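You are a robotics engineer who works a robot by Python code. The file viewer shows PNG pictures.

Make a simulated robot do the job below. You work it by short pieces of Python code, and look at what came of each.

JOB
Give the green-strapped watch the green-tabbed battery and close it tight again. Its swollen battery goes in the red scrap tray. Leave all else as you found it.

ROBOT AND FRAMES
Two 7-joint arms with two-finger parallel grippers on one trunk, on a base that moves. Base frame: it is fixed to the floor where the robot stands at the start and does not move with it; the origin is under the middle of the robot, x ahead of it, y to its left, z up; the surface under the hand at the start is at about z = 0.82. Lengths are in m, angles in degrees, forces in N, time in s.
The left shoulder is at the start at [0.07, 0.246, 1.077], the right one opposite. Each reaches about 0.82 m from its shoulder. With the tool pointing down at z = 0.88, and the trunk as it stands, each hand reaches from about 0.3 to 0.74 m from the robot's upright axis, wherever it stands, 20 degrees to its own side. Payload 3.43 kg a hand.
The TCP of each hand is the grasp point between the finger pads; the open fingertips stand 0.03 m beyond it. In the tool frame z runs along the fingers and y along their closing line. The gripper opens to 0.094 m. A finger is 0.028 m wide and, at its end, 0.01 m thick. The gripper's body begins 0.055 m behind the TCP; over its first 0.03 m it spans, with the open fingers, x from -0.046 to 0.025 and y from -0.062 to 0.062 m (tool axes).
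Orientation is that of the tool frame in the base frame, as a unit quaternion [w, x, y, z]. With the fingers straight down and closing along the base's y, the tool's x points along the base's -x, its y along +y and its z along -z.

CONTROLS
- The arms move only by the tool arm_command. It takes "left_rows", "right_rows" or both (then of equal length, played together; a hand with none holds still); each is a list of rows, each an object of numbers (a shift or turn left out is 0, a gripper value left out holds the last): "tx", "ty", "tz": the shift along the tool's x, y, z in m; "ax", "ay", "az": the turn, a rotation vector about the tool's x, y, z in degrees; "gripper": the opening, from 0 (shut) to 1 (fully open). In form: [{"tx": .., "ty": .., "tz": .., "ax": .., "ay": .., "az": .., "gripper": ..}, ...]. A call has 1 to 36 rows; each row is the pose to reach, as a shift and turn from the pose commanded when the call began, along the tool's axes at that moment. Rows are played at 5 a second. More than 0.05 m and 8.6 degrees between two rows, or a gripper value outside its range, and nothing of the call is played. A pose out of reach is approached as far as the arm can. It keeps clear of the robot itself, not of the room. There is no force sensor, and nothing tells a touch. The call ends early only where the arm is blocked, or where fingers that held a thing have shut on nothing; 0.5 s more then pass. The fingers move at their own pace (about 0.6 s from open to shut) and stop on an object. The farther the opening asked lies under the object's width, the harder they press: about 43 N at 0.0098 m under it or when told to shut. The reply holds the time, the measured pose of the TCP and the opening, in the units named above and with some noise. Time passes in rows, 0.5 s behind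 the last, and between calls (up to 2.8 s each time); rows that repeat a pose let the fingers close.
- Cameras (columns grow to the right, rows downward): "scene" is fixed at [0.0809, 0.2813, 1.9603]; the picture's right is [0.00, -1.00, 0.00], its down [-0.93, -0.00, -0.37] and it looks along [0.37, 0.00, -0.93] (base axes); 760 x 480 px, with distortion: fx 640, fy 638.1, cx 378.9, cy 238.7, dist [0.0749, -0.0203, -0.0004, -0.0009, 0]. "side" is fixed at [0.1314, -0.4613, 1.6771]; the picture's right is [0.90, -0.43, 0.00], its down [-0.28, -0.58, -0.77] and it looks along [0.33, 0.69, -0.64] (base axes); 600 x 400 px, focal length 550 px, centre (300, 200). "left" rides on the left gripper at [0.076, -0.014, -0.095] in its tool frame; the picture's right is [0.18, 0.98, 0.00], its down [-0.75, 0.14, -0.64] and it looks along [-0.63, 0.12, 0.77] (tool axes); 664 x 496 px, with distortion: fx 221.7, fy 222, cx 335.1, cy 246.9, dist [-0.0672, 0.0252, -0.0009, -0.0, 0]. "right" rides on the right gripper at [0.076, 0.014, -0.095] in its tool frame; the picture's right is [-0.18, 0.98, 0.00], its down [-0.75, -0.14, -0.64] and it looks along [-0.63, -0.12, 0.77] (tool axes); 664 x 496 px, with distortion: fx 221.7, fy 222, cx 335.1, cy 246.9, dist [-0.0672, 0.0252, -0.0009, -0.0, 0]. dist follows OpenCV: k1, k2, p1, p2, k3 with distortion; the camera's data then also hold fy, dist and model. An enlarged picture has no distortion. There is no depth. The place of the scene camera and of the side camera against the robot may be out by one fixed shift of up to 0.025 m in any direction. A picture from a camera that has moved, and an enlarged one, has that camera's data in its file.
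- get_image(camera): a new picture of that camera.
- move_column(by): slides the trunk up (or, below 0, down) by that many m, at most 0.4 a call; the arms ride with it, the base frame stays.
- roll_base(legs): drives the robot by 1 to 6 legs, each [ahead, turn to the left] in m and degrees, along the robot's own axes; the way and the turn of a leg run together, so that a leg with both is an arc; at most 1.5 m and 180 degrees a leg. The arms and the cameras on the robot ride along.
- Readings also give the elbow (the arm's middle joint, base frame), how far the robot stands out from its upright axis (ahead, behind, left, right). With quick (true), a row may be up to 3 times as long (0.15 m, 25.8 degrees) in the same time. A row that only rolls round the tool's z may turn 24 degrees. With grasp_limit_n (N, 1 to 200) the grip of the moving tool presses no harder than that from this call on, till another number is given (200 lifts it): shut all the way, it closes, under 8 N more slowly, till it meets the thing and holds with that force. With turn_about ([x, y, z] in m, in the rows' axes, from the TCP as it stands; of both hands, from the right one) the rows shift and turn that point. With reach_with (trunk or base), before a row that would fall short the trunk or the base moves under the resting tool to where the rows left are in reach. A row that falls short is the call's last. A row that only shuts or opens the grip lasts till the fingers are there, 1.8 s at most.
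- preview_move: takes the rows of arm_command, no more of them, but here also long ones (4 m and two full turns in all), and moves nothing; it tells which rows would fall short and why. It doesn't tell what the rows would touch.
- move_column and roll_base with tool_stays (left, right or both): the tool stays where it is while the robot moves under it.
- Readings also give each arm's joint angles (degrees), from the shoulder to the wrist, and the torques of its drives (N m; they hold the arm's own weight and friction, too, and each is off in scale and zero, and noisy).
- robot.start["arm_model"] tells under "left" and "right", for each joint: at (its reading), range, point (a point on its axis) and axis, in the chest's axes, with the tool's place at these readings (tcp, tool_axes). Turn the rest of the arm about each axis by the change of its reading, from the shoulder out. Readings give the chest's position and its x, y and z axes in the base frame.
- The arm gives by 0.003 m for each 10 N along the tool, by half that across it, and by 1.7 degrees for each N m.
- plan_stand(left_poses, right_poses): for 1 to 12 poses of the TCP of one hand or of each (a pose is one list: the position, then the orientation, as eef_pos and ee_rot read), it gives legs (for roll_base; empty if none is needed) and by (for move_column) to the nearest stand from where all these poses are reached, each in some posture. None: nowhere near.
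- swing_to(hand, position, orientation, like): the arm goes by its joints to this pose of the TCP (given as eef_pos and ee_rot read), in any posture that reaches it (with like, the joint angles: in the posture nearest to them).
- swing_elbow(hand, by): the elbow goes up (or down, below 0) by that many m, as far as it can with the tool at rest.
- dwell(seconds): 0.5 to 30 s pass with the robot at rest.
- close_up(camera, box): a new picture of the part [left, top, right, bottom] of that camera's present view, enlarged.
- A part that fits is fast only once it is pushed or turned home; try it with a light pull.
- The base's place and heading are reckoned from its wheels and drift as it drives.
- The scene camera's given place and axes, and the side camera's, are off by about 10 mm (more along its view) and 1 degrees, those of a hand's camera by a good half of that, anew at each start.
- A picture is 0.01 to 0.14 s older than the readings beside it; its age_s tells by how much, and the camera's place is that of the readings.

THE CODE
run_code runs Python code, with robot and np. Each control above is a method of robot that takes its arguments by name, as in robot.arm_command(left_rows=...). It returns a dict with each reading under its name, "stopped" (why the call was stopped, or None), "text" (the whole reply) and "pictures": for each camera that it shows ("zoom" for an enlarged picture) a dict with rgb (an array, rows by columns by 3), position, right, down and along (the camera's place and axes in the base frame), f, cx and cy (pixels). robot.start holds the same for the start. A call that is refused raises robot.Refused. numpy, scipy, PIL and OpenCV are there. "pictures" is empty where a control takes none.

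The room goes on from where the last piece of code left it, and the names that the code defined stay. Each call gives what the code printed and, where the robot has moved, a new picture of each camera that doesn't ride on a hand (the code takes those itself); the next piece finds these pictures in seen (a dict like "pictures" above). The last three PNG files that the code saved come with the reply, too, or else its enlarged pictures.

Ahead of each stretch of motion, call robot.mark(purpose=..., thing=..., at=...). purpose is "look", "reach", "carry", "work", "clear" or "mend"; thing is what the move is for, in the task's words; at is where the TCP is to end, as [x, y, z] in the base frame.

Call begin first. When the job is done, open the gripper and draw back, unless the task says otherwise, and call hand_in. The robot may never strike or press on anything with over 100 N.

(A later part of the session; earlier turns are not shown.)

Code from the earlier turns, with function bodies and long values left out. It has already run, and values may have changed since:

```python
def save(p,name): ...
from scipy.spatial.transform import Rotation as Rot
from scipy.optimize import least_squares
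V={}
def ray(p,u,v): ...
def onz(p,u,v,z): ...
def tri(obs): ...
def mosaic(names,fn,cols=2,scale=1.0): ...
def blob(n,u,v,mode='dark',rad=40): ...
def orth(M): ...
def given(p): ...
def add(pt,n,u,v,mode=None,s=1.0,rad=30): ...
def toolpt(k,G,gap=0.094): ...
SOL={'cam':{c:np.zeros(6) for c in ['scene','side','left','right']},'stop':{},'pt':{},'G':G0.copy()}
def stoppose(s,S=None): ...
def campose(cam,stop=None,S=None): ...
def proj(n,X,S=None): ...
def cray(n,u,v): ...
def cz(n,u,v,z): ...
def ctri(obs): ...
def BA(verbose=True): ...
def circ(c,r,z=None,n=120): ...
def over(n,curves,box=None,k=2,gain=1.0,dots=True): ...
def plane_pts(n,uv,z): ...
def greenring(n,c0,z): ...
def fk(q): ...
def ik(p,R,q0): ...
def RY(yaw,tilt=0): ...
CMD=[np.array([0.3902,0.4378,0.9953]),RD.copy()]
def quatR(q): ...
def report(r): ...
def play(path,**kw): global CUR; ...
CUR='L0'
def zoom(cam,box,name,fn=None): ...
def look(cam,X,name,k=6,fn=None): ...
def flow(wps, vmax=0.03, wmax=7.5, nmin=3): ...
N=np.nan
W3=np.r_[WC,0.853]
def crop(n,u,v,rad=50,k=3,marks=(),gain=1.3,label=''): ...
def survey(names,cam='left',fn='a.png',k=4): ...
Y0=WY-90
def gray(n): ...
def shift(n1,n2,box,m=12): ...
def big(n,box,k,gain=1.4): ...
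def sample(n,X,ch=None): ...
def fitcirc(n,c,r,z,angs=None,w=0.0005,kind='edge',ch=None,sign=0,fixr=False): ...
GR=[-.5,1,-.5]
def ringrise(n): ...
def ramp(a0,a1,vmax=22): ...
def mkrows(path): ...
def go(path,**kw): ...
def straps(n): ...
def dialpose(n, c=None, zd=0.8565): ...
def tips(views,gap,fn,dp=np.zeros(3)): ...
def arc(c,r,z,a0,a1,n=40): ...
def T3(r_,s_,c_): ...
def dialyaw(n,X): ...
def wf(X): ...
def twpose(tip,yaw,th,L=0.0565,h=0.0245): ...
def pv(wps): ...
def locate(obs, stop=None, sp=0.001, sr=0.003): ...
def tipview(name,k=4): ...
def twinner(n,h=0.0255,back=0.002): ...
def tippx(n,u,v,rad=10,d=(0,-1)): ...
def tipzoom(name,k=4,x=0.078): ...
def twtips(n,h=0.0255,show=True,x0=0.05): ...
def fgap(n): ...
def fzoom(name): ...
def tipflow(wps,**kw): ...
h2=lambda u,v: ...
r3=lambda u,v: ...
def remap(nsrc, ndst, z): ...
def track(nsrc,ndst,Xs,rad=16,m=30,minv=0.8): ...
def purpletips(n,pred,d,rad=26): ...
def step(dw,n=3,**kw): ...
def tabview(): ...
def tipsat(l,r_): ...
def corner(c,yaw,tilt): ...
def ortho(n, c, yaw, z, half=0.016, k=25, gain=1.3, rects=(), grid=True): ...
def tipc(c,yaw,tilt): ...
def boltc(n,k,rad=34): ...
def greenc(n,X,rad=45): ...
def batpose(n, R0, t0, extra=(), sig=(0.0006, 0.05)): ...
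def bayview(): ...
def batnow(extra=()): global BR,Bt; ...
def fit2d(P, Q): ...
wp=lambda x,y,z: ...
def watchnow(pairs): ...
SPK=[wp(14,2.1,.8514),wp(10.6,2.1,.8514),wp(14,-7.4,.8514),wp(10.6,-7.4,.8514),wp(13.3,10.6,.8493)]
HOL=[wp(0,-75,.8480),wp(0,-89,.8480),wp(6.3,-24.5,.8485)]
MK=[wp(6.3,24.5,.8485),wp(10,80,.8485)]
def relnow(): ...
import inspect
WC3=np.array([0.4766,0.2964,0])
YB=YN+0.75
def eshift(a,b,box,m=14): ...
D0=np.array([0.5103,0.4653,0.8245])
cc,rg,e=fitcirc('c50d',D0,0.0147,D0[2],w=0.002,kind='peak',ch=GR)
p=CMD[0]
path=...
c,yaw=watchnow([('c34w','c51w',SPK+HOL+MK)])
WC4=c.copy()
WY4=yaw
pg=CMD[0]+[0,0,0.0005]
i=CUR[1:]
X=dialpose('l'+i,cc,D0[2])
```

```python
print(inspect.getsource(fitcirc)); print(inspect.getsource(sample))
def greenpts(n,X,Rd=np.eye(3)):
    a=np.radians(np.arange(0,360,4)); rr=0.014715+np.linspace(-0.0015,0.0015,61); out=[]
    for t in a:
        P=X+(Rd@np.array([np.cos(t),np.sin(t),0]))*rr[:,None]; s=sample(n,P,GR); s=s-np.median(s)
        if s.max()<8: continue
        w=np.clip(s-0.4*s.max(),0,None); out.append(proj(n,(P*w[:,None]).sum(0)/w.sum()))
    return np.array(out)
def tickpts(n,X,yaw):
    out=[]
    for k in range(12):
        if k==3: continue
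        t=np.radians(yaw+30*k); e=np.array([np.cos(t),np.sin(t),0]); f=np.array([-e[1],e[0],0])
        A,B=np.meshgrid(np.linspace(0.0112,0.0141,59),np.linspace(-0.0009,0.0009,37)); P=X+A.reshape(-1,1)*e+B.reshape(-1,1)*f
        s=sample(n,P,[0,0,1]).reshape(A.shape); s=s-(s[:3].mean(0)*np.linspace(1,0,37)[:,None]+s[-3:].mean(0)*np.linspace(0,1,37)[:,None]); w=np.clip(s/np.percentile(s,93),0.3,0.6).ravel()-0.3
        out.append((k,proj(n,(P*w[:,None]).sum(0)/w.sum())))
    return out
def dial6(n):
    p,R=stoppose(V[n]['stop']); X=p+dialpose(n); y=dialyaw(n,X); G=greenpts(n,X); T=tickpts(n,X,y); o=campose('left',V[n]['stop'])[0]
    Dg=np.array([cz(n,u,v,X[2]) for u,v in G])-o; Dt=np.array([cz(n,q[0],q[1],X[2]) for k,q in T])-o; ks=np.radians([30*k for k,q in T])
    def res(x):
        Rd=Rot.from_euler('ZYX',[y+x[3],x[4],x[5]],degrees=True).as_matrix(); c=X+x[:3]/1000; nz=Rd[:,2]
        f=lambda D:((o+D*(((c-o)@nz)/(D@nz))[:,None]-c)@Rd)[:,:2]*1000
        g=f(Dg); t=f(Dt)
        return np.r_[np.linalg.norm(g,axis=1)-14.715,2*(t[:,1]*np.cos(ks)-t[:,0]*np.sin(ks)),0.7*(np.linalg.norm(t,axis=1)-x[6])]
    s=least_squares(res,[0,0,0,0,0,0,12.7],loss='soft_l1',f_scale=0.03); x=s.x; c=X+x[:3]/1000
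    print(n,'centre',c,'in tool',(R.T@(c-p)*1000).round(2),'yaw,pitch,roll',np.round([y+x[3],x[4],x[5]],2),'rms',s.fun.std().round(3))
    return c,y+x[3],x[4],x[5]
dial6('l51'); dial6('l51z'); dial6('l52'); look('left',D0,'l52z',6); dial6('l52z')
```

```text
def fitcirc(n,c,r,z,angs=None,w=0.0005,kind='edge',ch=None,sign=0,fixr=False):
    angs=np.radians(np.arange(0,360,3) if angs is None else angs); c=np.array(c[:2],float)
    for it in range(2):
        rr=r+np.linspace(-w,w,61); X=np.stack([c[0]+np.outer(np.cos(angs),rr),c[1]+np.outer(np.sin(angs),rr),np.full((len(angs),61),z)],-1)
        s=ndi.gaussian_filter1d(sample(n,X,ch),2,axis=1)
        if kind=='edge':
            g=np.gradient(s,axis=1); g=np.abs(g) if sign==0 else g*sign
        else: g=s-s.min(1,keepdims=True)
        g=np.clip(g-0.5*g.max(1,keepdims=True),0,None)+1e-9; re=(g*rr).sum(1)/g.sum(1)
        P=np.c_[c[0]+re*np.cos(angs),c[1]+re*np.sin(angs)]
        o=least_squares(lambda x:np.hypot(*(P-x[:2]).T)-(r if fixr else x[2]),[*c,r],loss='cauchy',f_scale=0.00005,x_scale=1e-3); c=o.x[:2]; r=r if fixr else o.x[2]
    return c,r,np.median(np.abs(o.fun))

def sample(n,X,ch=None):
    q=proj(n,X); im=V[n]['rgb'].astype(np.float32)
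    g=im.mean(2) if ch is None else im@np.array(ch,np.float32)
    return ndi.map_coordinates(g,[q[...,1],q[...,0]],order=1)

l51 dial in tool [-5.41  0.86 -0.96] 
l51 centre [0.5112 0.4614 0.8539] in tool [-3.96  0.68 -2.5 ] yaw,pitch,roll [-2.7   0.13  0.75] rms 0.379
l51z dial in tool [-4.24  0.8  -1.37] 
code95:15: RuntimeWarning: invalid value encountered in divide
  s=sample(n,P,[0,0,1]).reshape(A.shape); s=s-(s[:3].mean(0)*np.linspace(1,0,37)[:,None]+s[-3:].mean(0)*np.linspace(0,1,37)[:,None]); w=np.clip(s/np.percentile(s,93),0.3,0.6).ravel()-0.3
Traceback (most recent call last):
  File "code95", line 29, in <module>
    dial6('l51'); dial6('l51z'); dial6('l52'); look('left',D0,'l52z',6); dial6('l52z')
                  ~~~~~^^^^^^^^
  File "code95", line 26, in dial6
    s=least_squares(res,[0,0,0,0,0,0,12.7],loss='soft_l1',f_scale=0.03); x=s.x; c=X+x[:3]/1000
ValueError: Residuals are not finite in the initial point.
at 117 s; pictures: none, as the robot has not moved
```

```python
src=inspect.getsource(dial6).replace("def dial6(n):","def dial6(n,zd=None):").replace("X=p+dialpose(n);","X=p+dialpose(n,None,p[2]-0.027 if zd is None else zd);")
exec(src)
dial6('l51'); dial6('l51z'); dial6('l52'); look('left',D0,'l52z',6); dial6('l52z')
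```

```text
l51 dial in tool [ 0.12  0.26 27.65] 
l51 centre [0.5105 0.4655 0.8239] in tool [ 0.2   0.25 27.53] yaw,pitch,roll [4.55 0.25 0.14] rms 0.021
l51z dial in tool [ 0.13  0.3  27.6 ] 
l51z centre [0.5106 0.4655 0.8239] in tool [ 0.21  0.29 27.48] yaw,pitch,roll [4.57 0.25 0.13] rms 0.019
l52 dial in tool [ 0.01 -0.06 26.63] 
l52 centre [0.5102 0.4652 0.8252] in tool [-0.04 -0.11 26.71] yaw,pitch,roll [10.84 -1.55  0.1 ] rms 0.021
l52z dial in tool [-0.04 -0.01 26.73] 
l52z centre [0.5102 0.4653 0.8252] in tool [-0.02 -0.08 26.66] yaw,pitch,roll [10.84 -1.54  0.12] rms 0.019
at 117 s; pictures: 496_zoom.png
```

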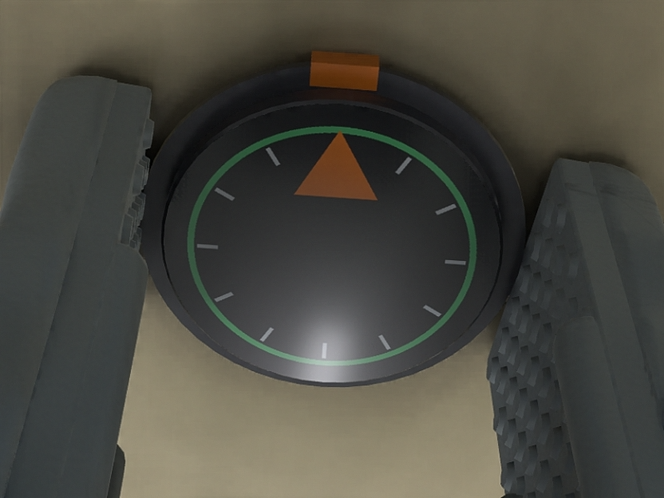

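```python
YD=Y0-6.8; p=CMD[0]; w=WC4
path=flow([[p[0],p[1],p[2],Y0,0,N],[p[0]-0.002,p[1]-0.008,0.885,Y0-0.5,0,N],[0.494,0.385,0.912,Y0-3.5,0,N],[w[0]+0.001,w[1]+0.006,0.902,YD,0,N],[w[0],w[1],0.8878,YD,0,N]],vmax=0.027)
print(len(path))
robot.mark(purpose='carry',thing='display of the green-strapped watch',at=[w[0],w[1],0.883])
r=go(path)
def wview():
    i=CUR[1:]; look('left',W3,'l'+i,4.5); look('right',W3,'r'+i,6); look('side',W3,'s'+i,6)
    big('l'+i,(120,40,560,400),2.7,1.9).save('a.png'); mosaic([big('r'+i,(130,40,560,420),2.2,1.8),big('s'+i,(220,110,380,280),4.5,1.8)],'b.png'); return 'l'+i
n=wview(); dial6(n)
```

```text
13
stopped None t 119.9 cmd [0.4767 0.2965 0.8878] err mm [ 0.1  0.2 -0.8] deg [-0.   -0.16 -0.29] gap 0.0396
  q [142.1, 48.3, 25.7, 109.8, -43.3, -73.8, -36.7] tau [11.83, -3.25, 5.62, -3.16, -0.06, 0.05, 0.02] chest [-0.0, -0.0006, 1.0765] right [0.4878, 0.0888, 1.0016]
l53 dial in tool [-0.01 -0.06 26.68] 
l53 centre [0.4766 0.2964 0.8611] in tool [-0.04 -0.11 26.71] yaw,pitch,roll [ 4.03 -1.51  0.11] rms 0.022
at 120 s; pictures: scene, side, a.png, b.png
```

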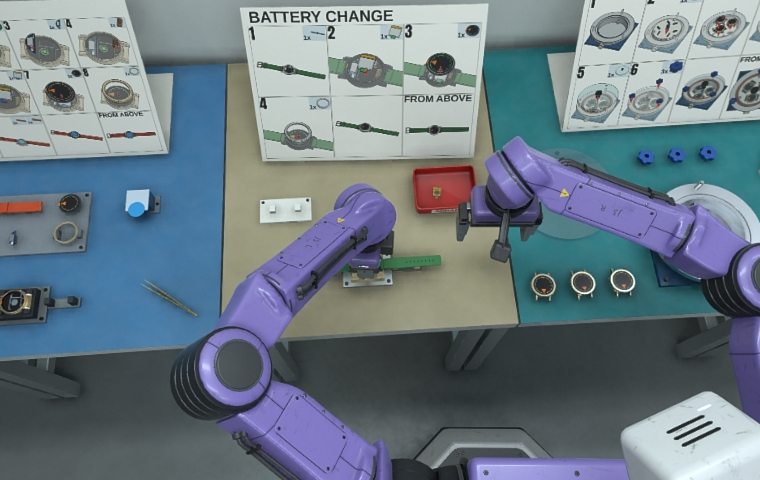

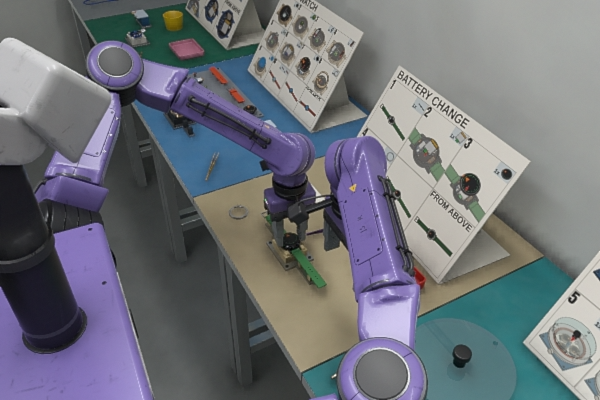

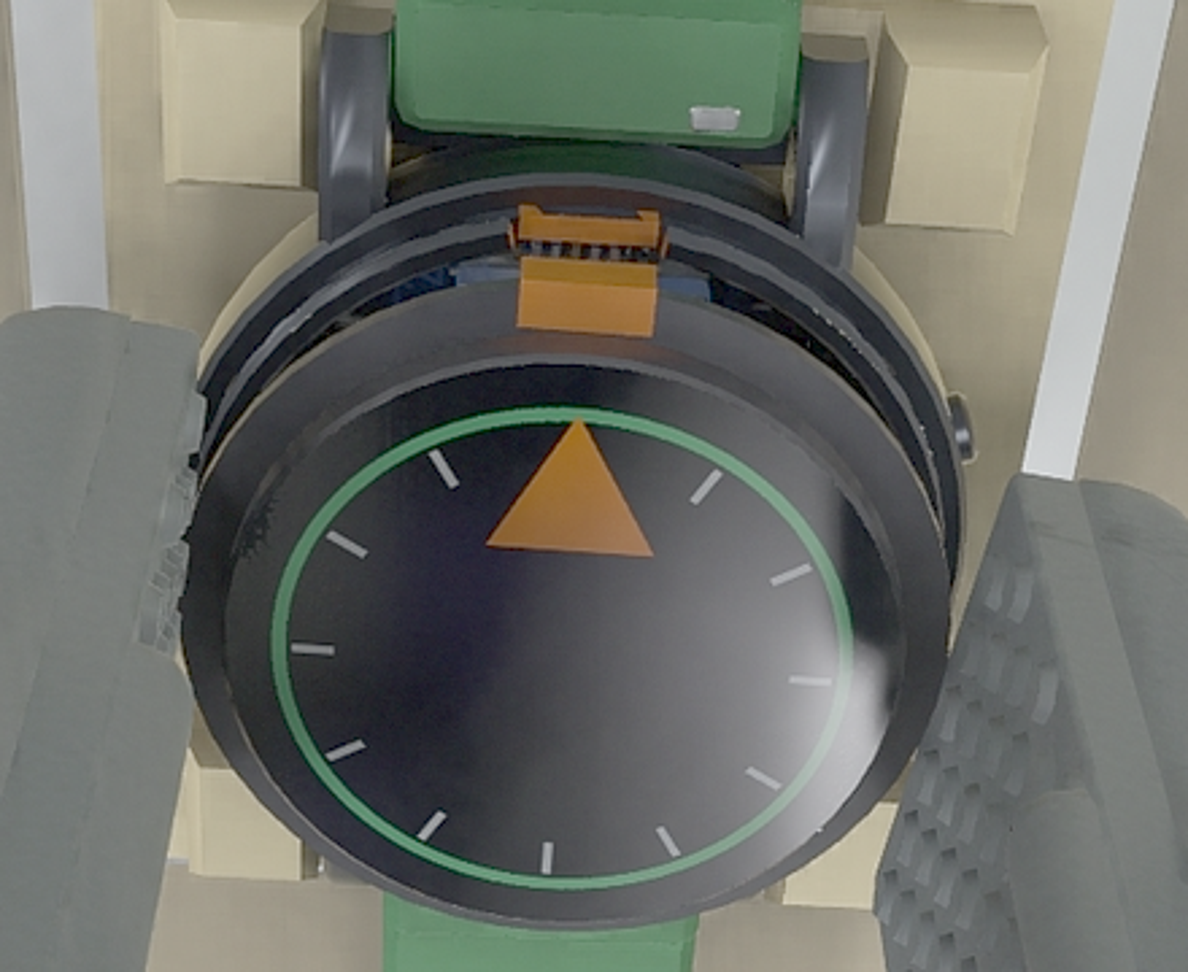

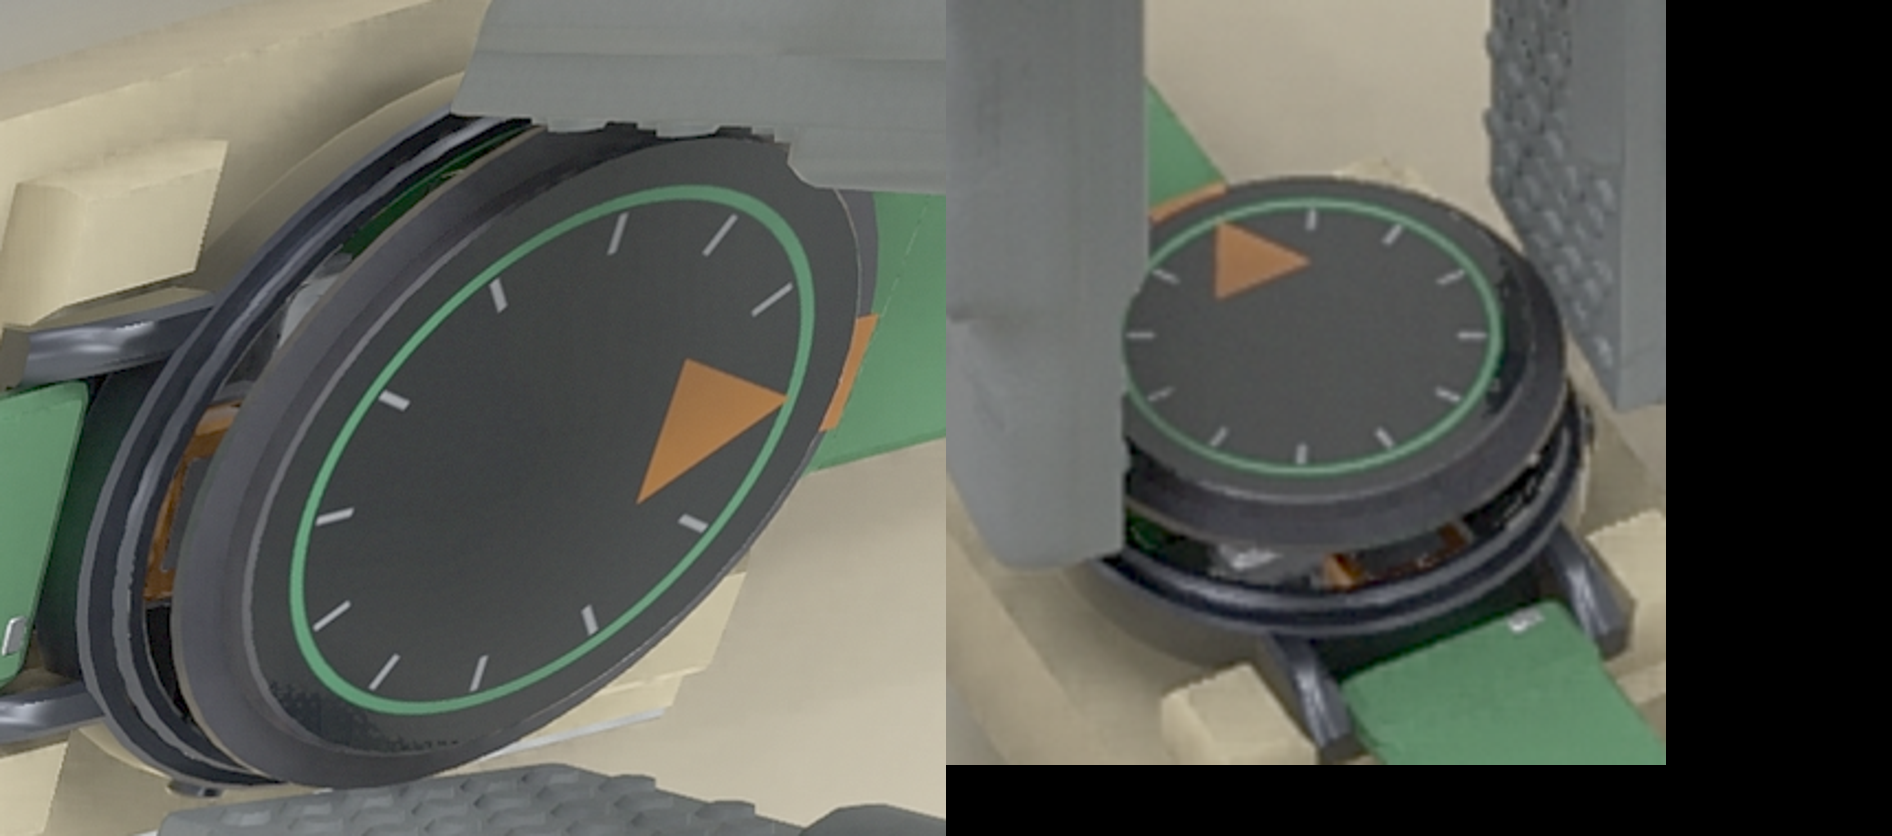

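```python
def dialw(names,X0):
    Gs=[]
    for n in names:
        c_,r_,e_=fitcirc(n,X0,0.0147,X0[2],w=0.002,kind='peak',ch=GR); X=np.r_[c_,X0[2]]; G=greenpts(n,X)
        A=np.array([cz(n,u,v,0.86) for u,v in G]); B=np.array([cz(n,u,v,0.85) for u,v in G]); Gs.append((A,B-A))
    def res(x):
        Rd=Rot.from_euler('YX',x[3:],degrees=True).as_matrix(); c=X0+x[:3]/1000; nz=Rd[:,2]
        return np.concatenate([np.linalg.norm(A+D*(((c-A)@nz)/(D@nz))[:,None]-c,axis=1)*1000-14.715 for A,D in Gs])
    s=least_squares(res,np.zeros(5),loss='soft_l1',f_scale=0.1); s=least_squares(res,s.x,loss='cauchy',f_scale=0.03); c=X0+s.x[:3]/1000
    print(names,'dial mm',(c*1000).round(2),'pitch,roll',s.x[3:].round(2),'med',np.median(np.abs(s.fun)).round(3)); return c
c=dialw(['r53','s53'],np.array([0.4766,0.2964,0.8611])); print('watch',WC4*1000)
print([k for k in V if k[1:3] in ('0_','1_','2_') or k[1:] in('0','1','2')])
dialw(['r2_6','s2_w'],np.array([0.4769,0.2969,0.8565]))
for nn in ['c51w','r51w']:
    for z in [0.8525,0.8535]: print(nn,z,[np.round(np.r_[q[0],q[1],q[2]]*1000,2) for q in [fitcirc(nn,WC4,0.0188,z,w=0.0006)]])
```

```text
['r53', 's53'] dial mm [475.91 294.88 863.05] pitch,roll [-1.64  0.03] med 0.037
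watch [476.6882 296.4846   0.    ]
['l1_w', 's1_w', 'r1_w', 'L1_left_boltNL', 'L1_left_boltFL', 'L1_left_boltNR', 'L1_left_sboltR', 'L1_left_sboltL', 'L1_left_tri', 'L1_left_w1', 'L1_left_w2', 'L1_left_nboltN', 'r1_f', 'l1_w6', 'l2_w', 's2_w', 'r2_w', 'l2_6', 'r2_6']
['r2_6', 's2_w'] dial mm [476.9  297.1  856.66] pitch,roll [-0.   -0.14] med 0.01
c51w 0.8525 [array([477.  , 296.36,  19.31,   0.13])]
c51w 0.8535 [array([476.76, 296.39,  19.22,   0.11])]
r51w 0.8525 [array([476.82, 296.65,  19.19,   0.05])]
r51w 0.8535 [array([476.57, 295.89,  19.1 ,   0.07])]
at 120 s; pictures: none, as the robot has not moved
```

```python
def loc(keys=('boltFL','boltNL')):
    i=CUR[1:]; ob=[]
    for k in keys: look('left',SOL['pt'][k],'l%s%s'%(i,k),4); ob.append(boltc('l%s%s'%(i,k),k))
    locate(ob); return ['l%s%s'%(i,k) for k in keys]
mosaic(loc(),'a.png'); c,_,_,_=dial6('l53'); print(c*1000)
c=dialw(['r53','s53','l53'],c)
print(np.round(np.r_[fitcirc('l53',WC4,0.0221,0.8512,angs=np.arange(40,150,2),w=0.0006)[0]]*1000,2))
ortho('l53',WC4,WY4,0.8535,0.024,22,1.9).save('b.png')
```

```text
L53 true-cmd mm [ 0.07 -0.34 -0.03] deg [-0.01 -0.02 -0.05] res [-0.1  0.3  0.1 -0.3]
l53 dial in tool [ 0.   -0.06 26.67] 
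l53 centre [0.4766 0.2961 0.8611] in tool [-0.04 -0.11 26.71] yaw,pitch,roll [ 3.97 -1.52  0.1 ] rms 0.022
[476.6474 296.1088 861.0553]
['r53', 's53', 'l53'] dial mm [476.61 296.35 861.41] pitch,roll [-1.7   0.48] med 0.051
[476.75 296.3 ]
at 120 s; pictures: a.png, b.png
```

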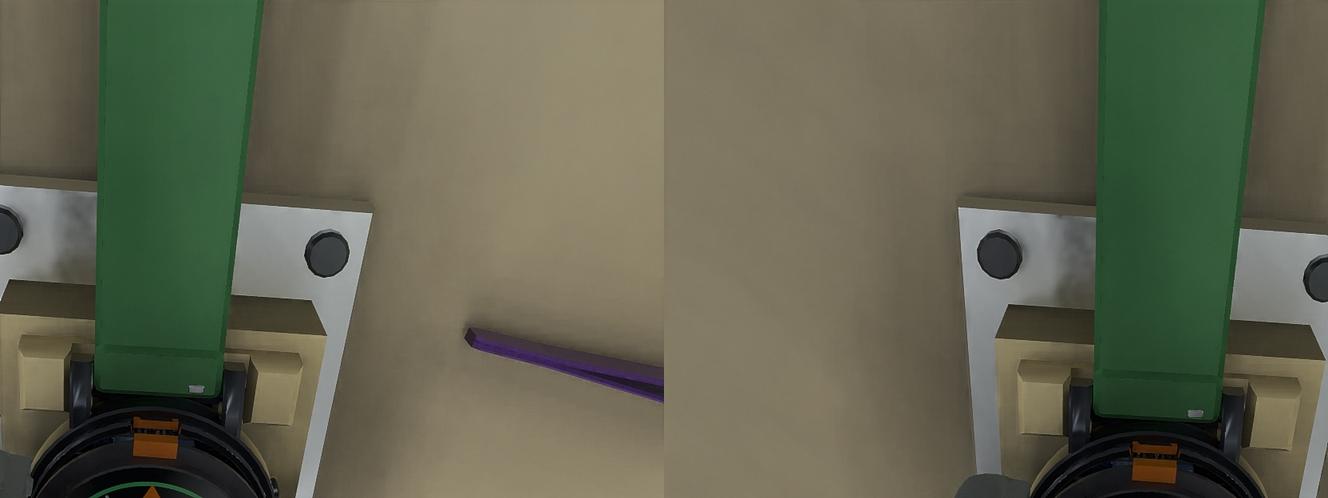

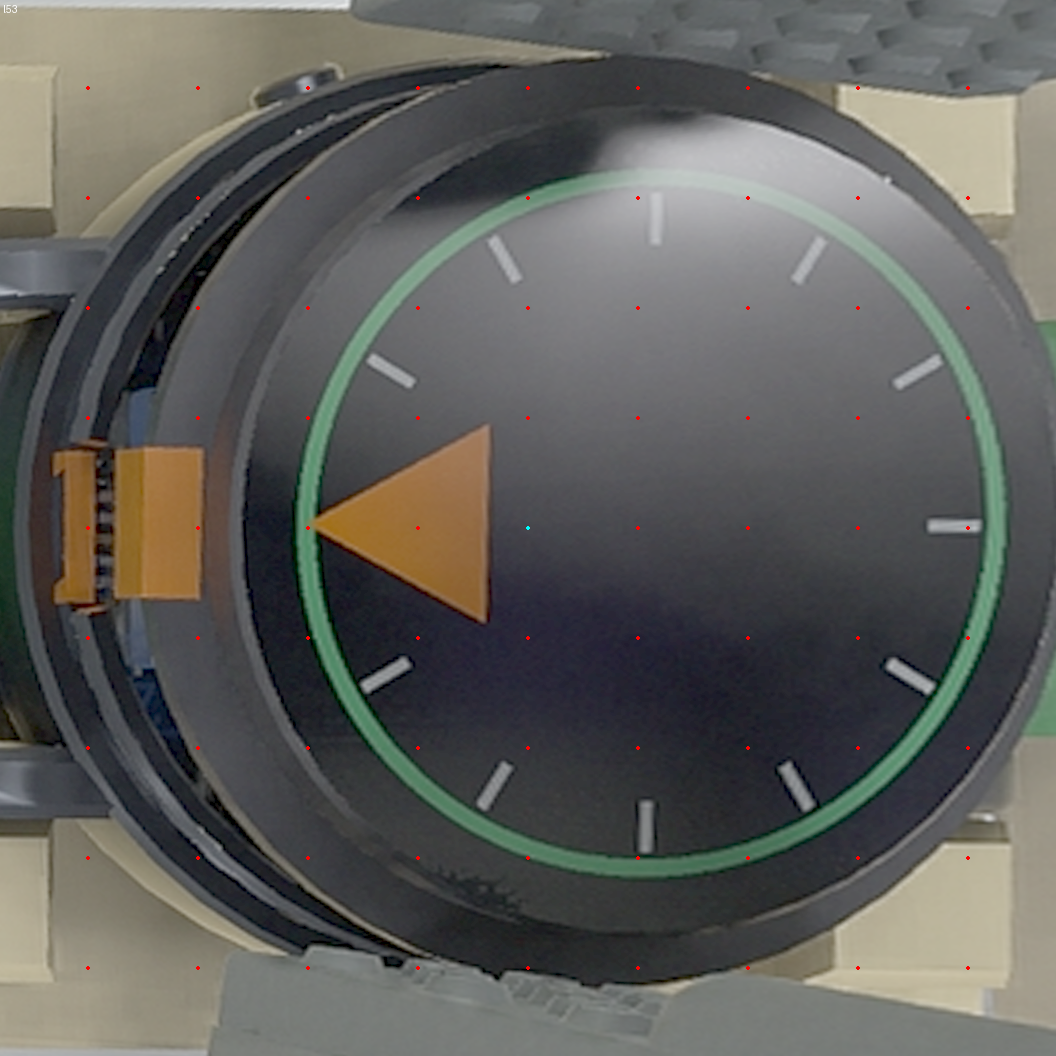

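```python
robot.mark(purpose='carry',thing='display of the green-strapped watch',at=list(CMD[0]+[0,0.0002,-0.0054]))
r=step([0,0.2,-5.4],5)
n=wview(); loc(); c,_,_,_=dial6(n); i=CUR[1:]; dialw(['r'+i,'s'+i,n],c)
```

```text
stopped None t 121.0 cmd [0.4767 0.2967 0.8824] err mm [-0.2 -0.1  1.5] deg [ 0.07 -0.25 -0.29] gap 0.0396
  q [141.5, 48.2, 25.6, 109.7, -43.8, -73.0, -36.9] tau [10.59, -4.01, 5.17, -3.24, 0.04, 0.05, 0.04] chest [-0.0002, -0.0007, 1.0766] right [0.4876, 0.0888, 1.0018]
L54 true-cmd mm [ 0.44 -0.42  0.86] deg [ 0.   -0.03 -0.06] res [ 0.3  0.4 -0.2 -0.2]
l54 dial in tool [-0.03 -0.04 26.59] 
l54 centre [0.477  0.2962 0.8567] in tool [-0.03 -0.09 26.58] yaw,pitch,roll [ 4.   -1.26  0.17] rms 0.022
['r54', 's54', 'l54'] dial mm [476.84 296.52 857.04] pitch,roll [-1.87  0.29] med 0.043
at 121 s; pictures: scene, side, a.png, b.png
```

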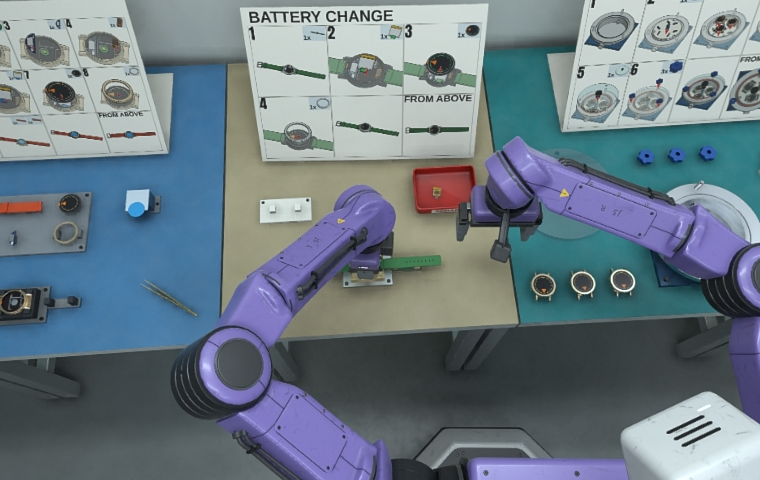

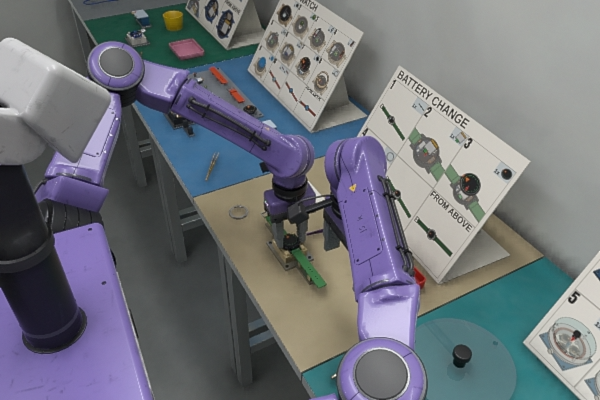

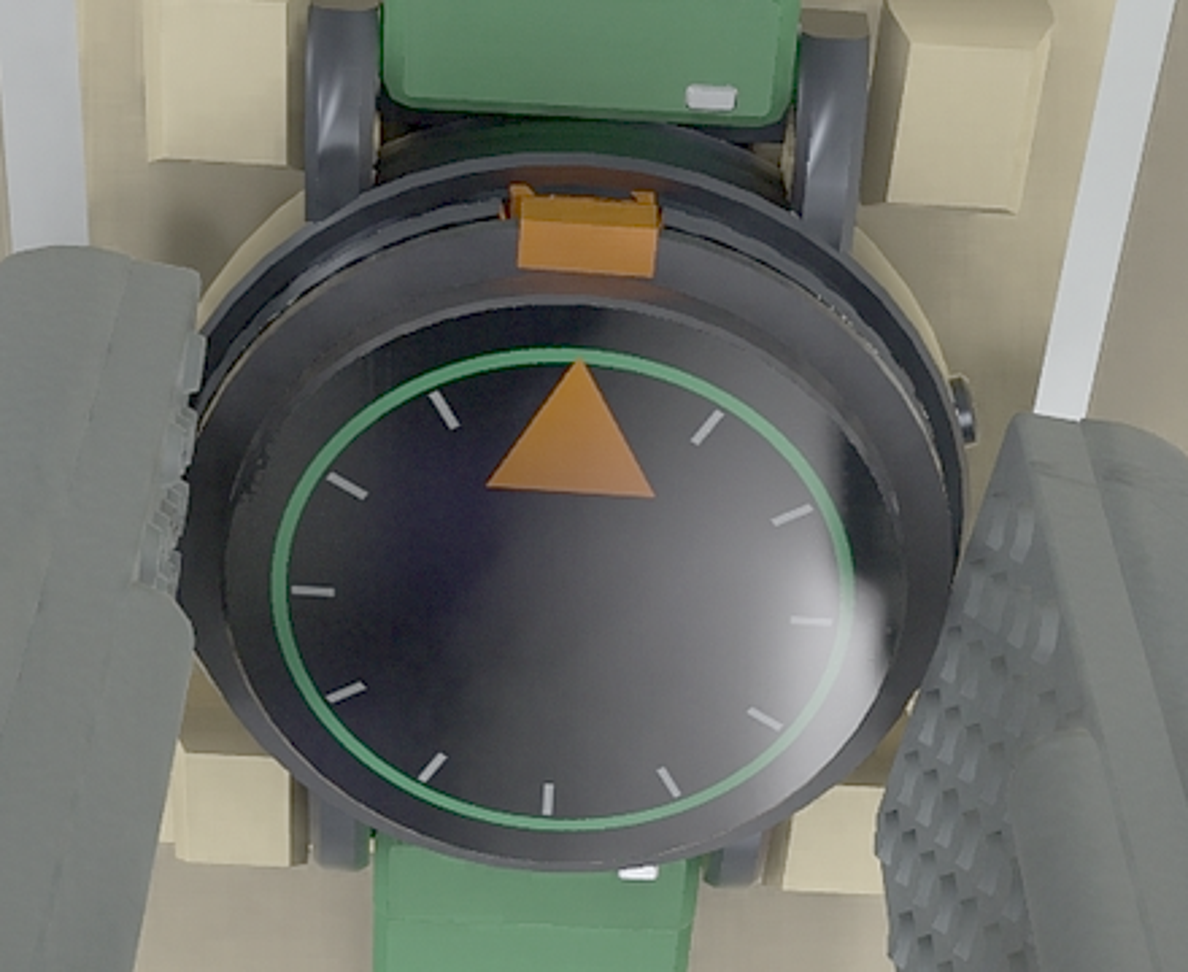

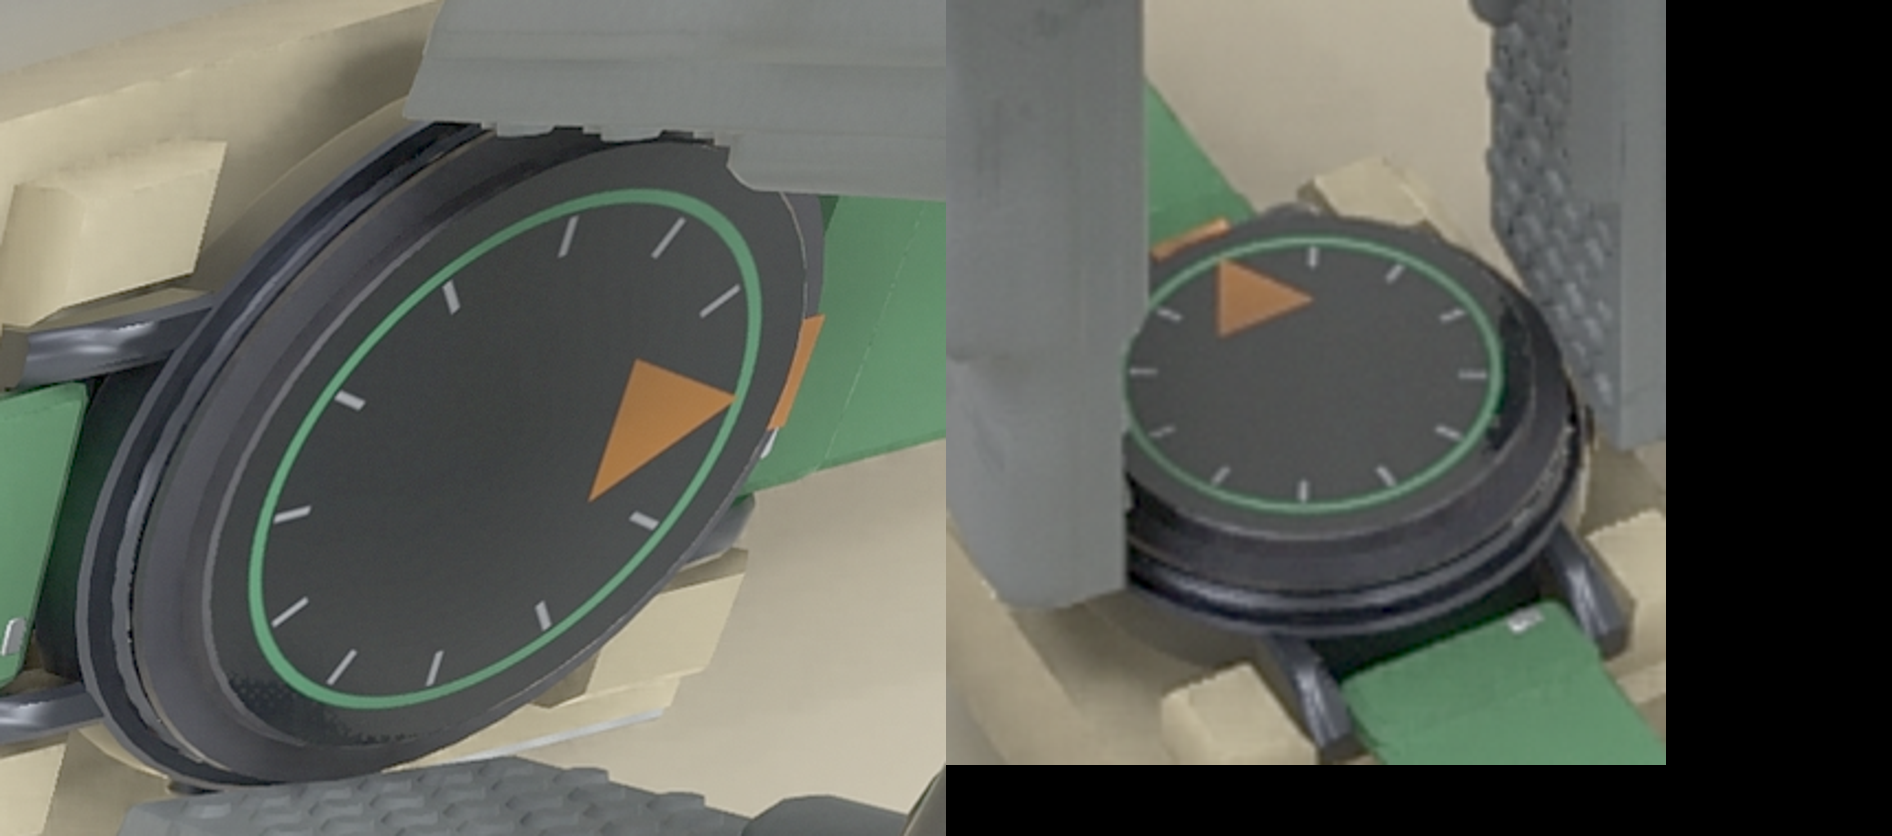

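```python
p=CMD[0].copy()
robot.mark(purpose='clear',thing='display of the green-strapped watch',at=list(p+[0,0,0.008]))
r=go([(p,CMD[1],0.046),(p+[0,0,0.002],CMD[1],0.046),(p+[0,0,0.006],CMD[1],0.046),(p+[0,0,0.008],CMD[1],0.046)])
n=wview(); loc(); c,_,_,_=dial6(n,0.8565); i=CUR[1:]; dialw(['r'+i,'s'+i,n],c)
print('reference'); c0,_,_,_=dial6('l2_6',0.8565); dialw(['r2_6','s2_w','l2_6'],c0)
print([k for k in V if k[0]=='l' and k[1:3] in('12','13','14','15','16')])
```

```text
stopped None t 122.5 cmd [0.4767 0.2967 0.8904] err mm [0.4 1.1 0.4] deg [-0.01 -0.32 -0.36] gap 0.0455
  q [142.3, 49.0, 26.2, 109.8, -43.3, -74.7, -36.3] tau [11.57, -3.27, 5.46, -2.88, 0.05, -0.02, 0.14] chest [-0.0, -0.0007, 1.0763] right [0.4878, 0.0887, 1.0016]
L55 true-cmd mm [0.24 0.18 0.46] deg [ 0.02 -0.02 -0.06] res [ 0.2  0.4 -0.2 -0.3]
l55 dial in tool [-0.7   0.26 34.54] 
l55 centre [0.4771 0.2962 0.8564] in tool [-0.67  0.26 34.5 ] yaw,pitch,roll [3.99 0.28 0.05] rms 0.022
['r55', 's55', 'l55'] dial mm [476.95 296.43 856.67] pitch,roll [-0.02 -0.07] med 0.047
reference
l2_6 dial in tool [ 0.01  0.01 25.12] 
l2_6 centre [0.4769 0.2969 0.8561] in tool [-0.01  0.02 25.14] yaw,pitch,roll [ 3.66 -0.03 -0.03] rms 0.02
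['r2_6', 's2_w', 'l2_6'] dial mm [476.93 297.21 856.52] pitch,roll [-0.03 -0.04] med 0.018
['l12_6', 'l13_6', 'l14', 'l15_6', 'l16_6']
at 122 s; pictures: scene, side, a.png, b.png
```

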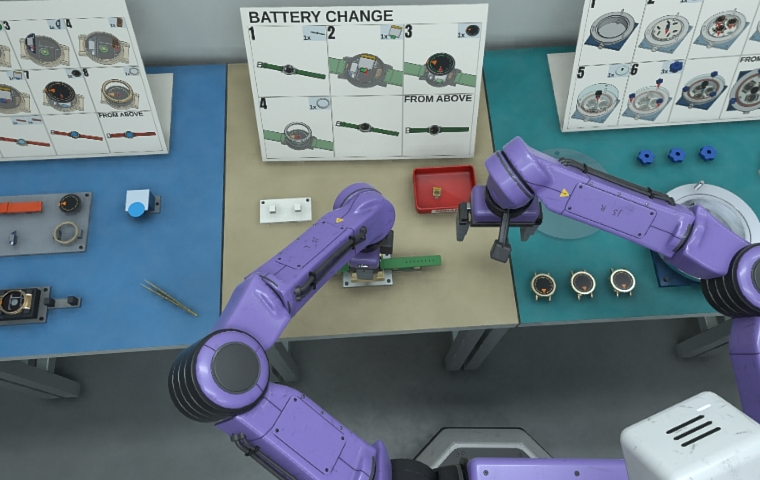

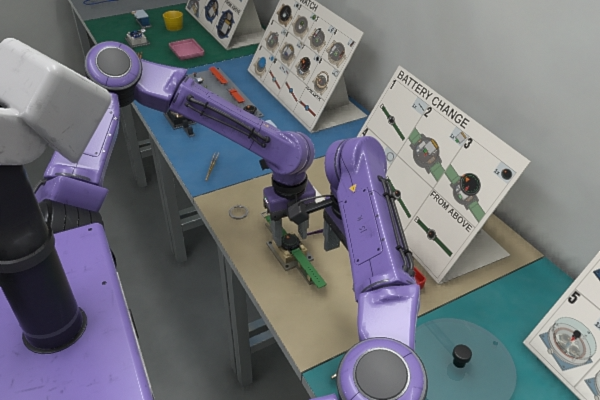

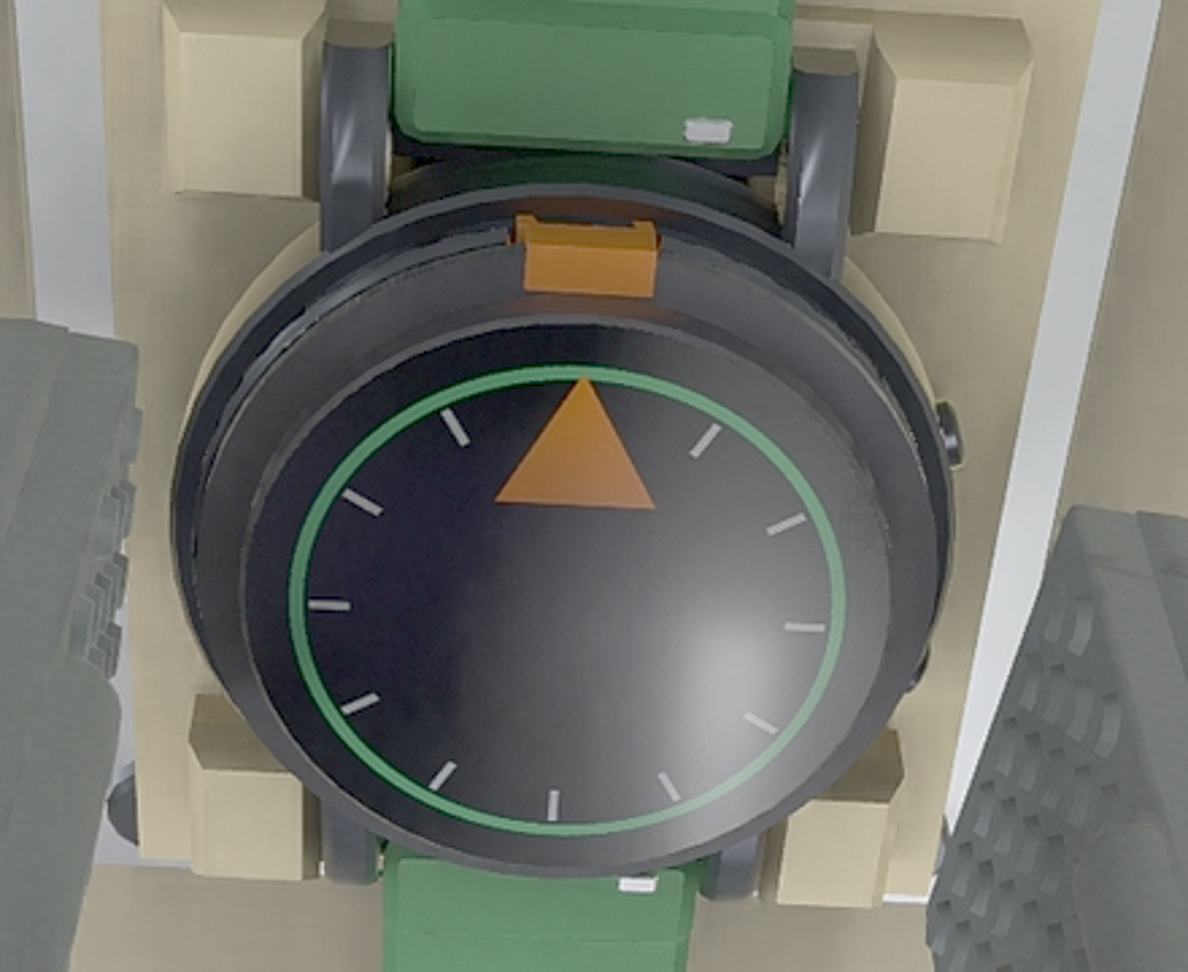

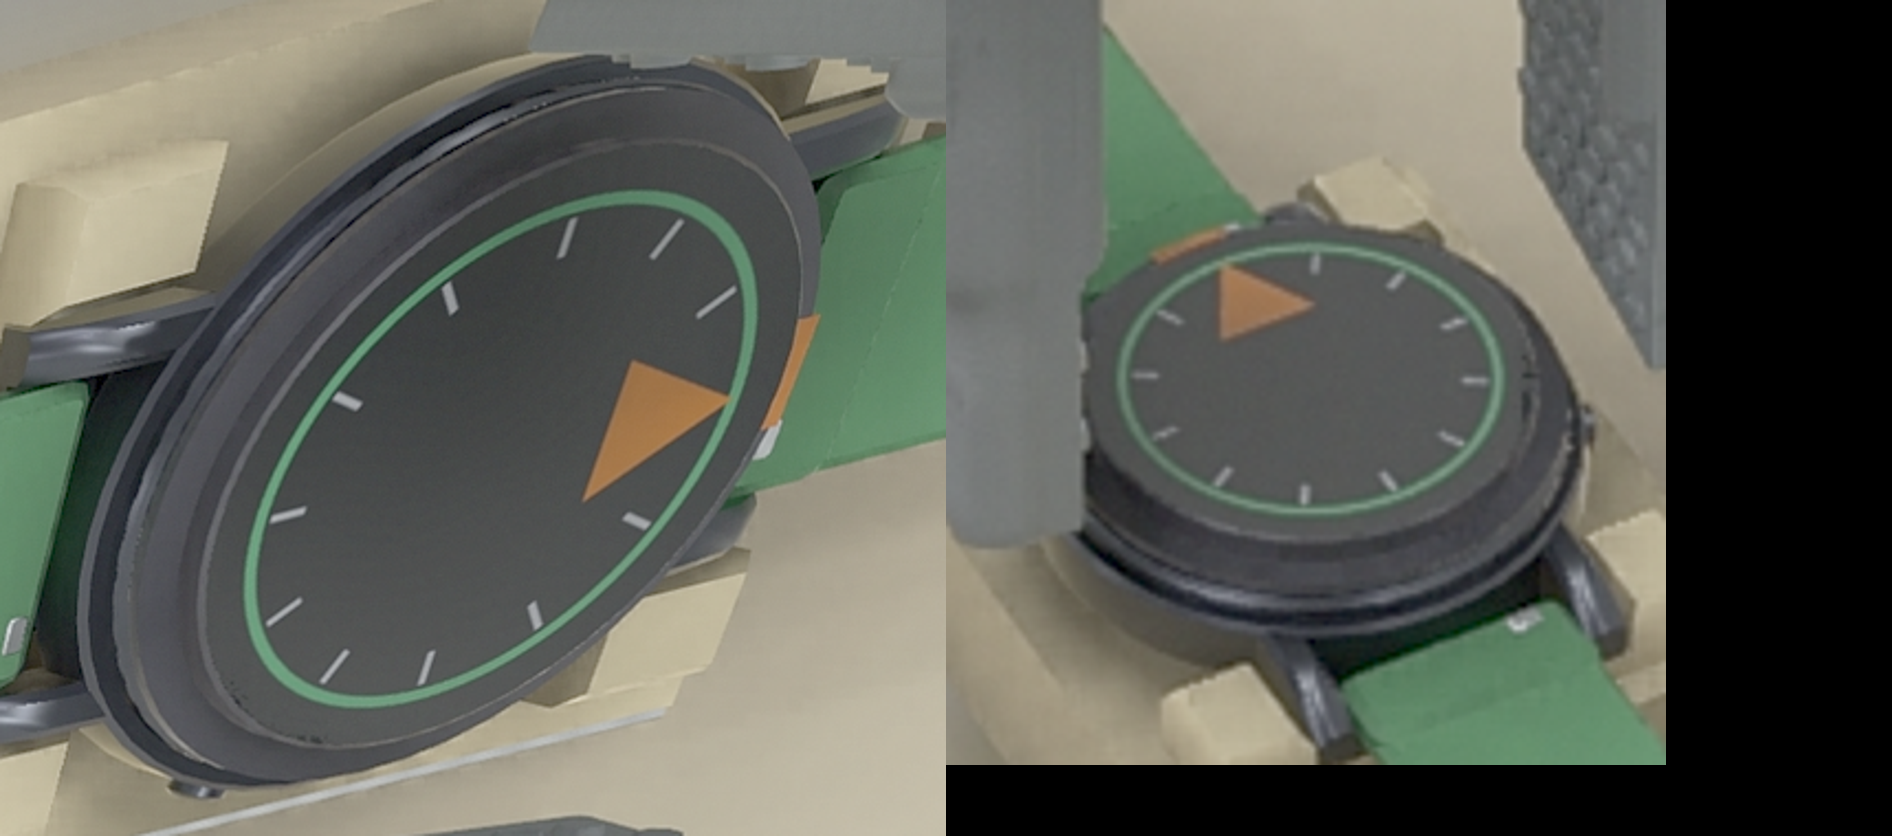

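```python
print([k for k in V if k[1:3] in('11','12','13','14','15','16','17')])
for k in ['l12_6','l13_6','l14','l15_6','l16_6']:
    p_,R_=stoppose(V[k]['stop']); print(k,p_,np.degrees(np.arctan2(R_[1,0],R_[0,0])).round(1))
mosaic([ortho(k,WC4,WY4,0.8535,0.027,10,1.9) for k in V if k[1:3] in('14','15','16') ][:9],'a.png',3)
```

```text
['l11_6', 's11_w', 'r11_6', 'l12_6', 'l13_6', 's13_w', 'r13_6', 'l14', 's14', 'r14_6', 's14w', 'c14w', 'l15_6', 's15_w', 'r15', 'l16_6', 's16_w', 'r16_6', 'l17_6', 's17_w', 'r17_6']
l12_6 [0.4769 0.2969 0.8823] 55.6
l13_6 [0.4769 0.2969 0.8849] -101.4
l14 [0.42   0.46   0.8502] -86.4
l15_6 [0.4768 0.2972 0.8828] -86.4
l16_6 [0.4768 0.2972 0.8838] -86.4
at 122 s; pictures: a.png
```

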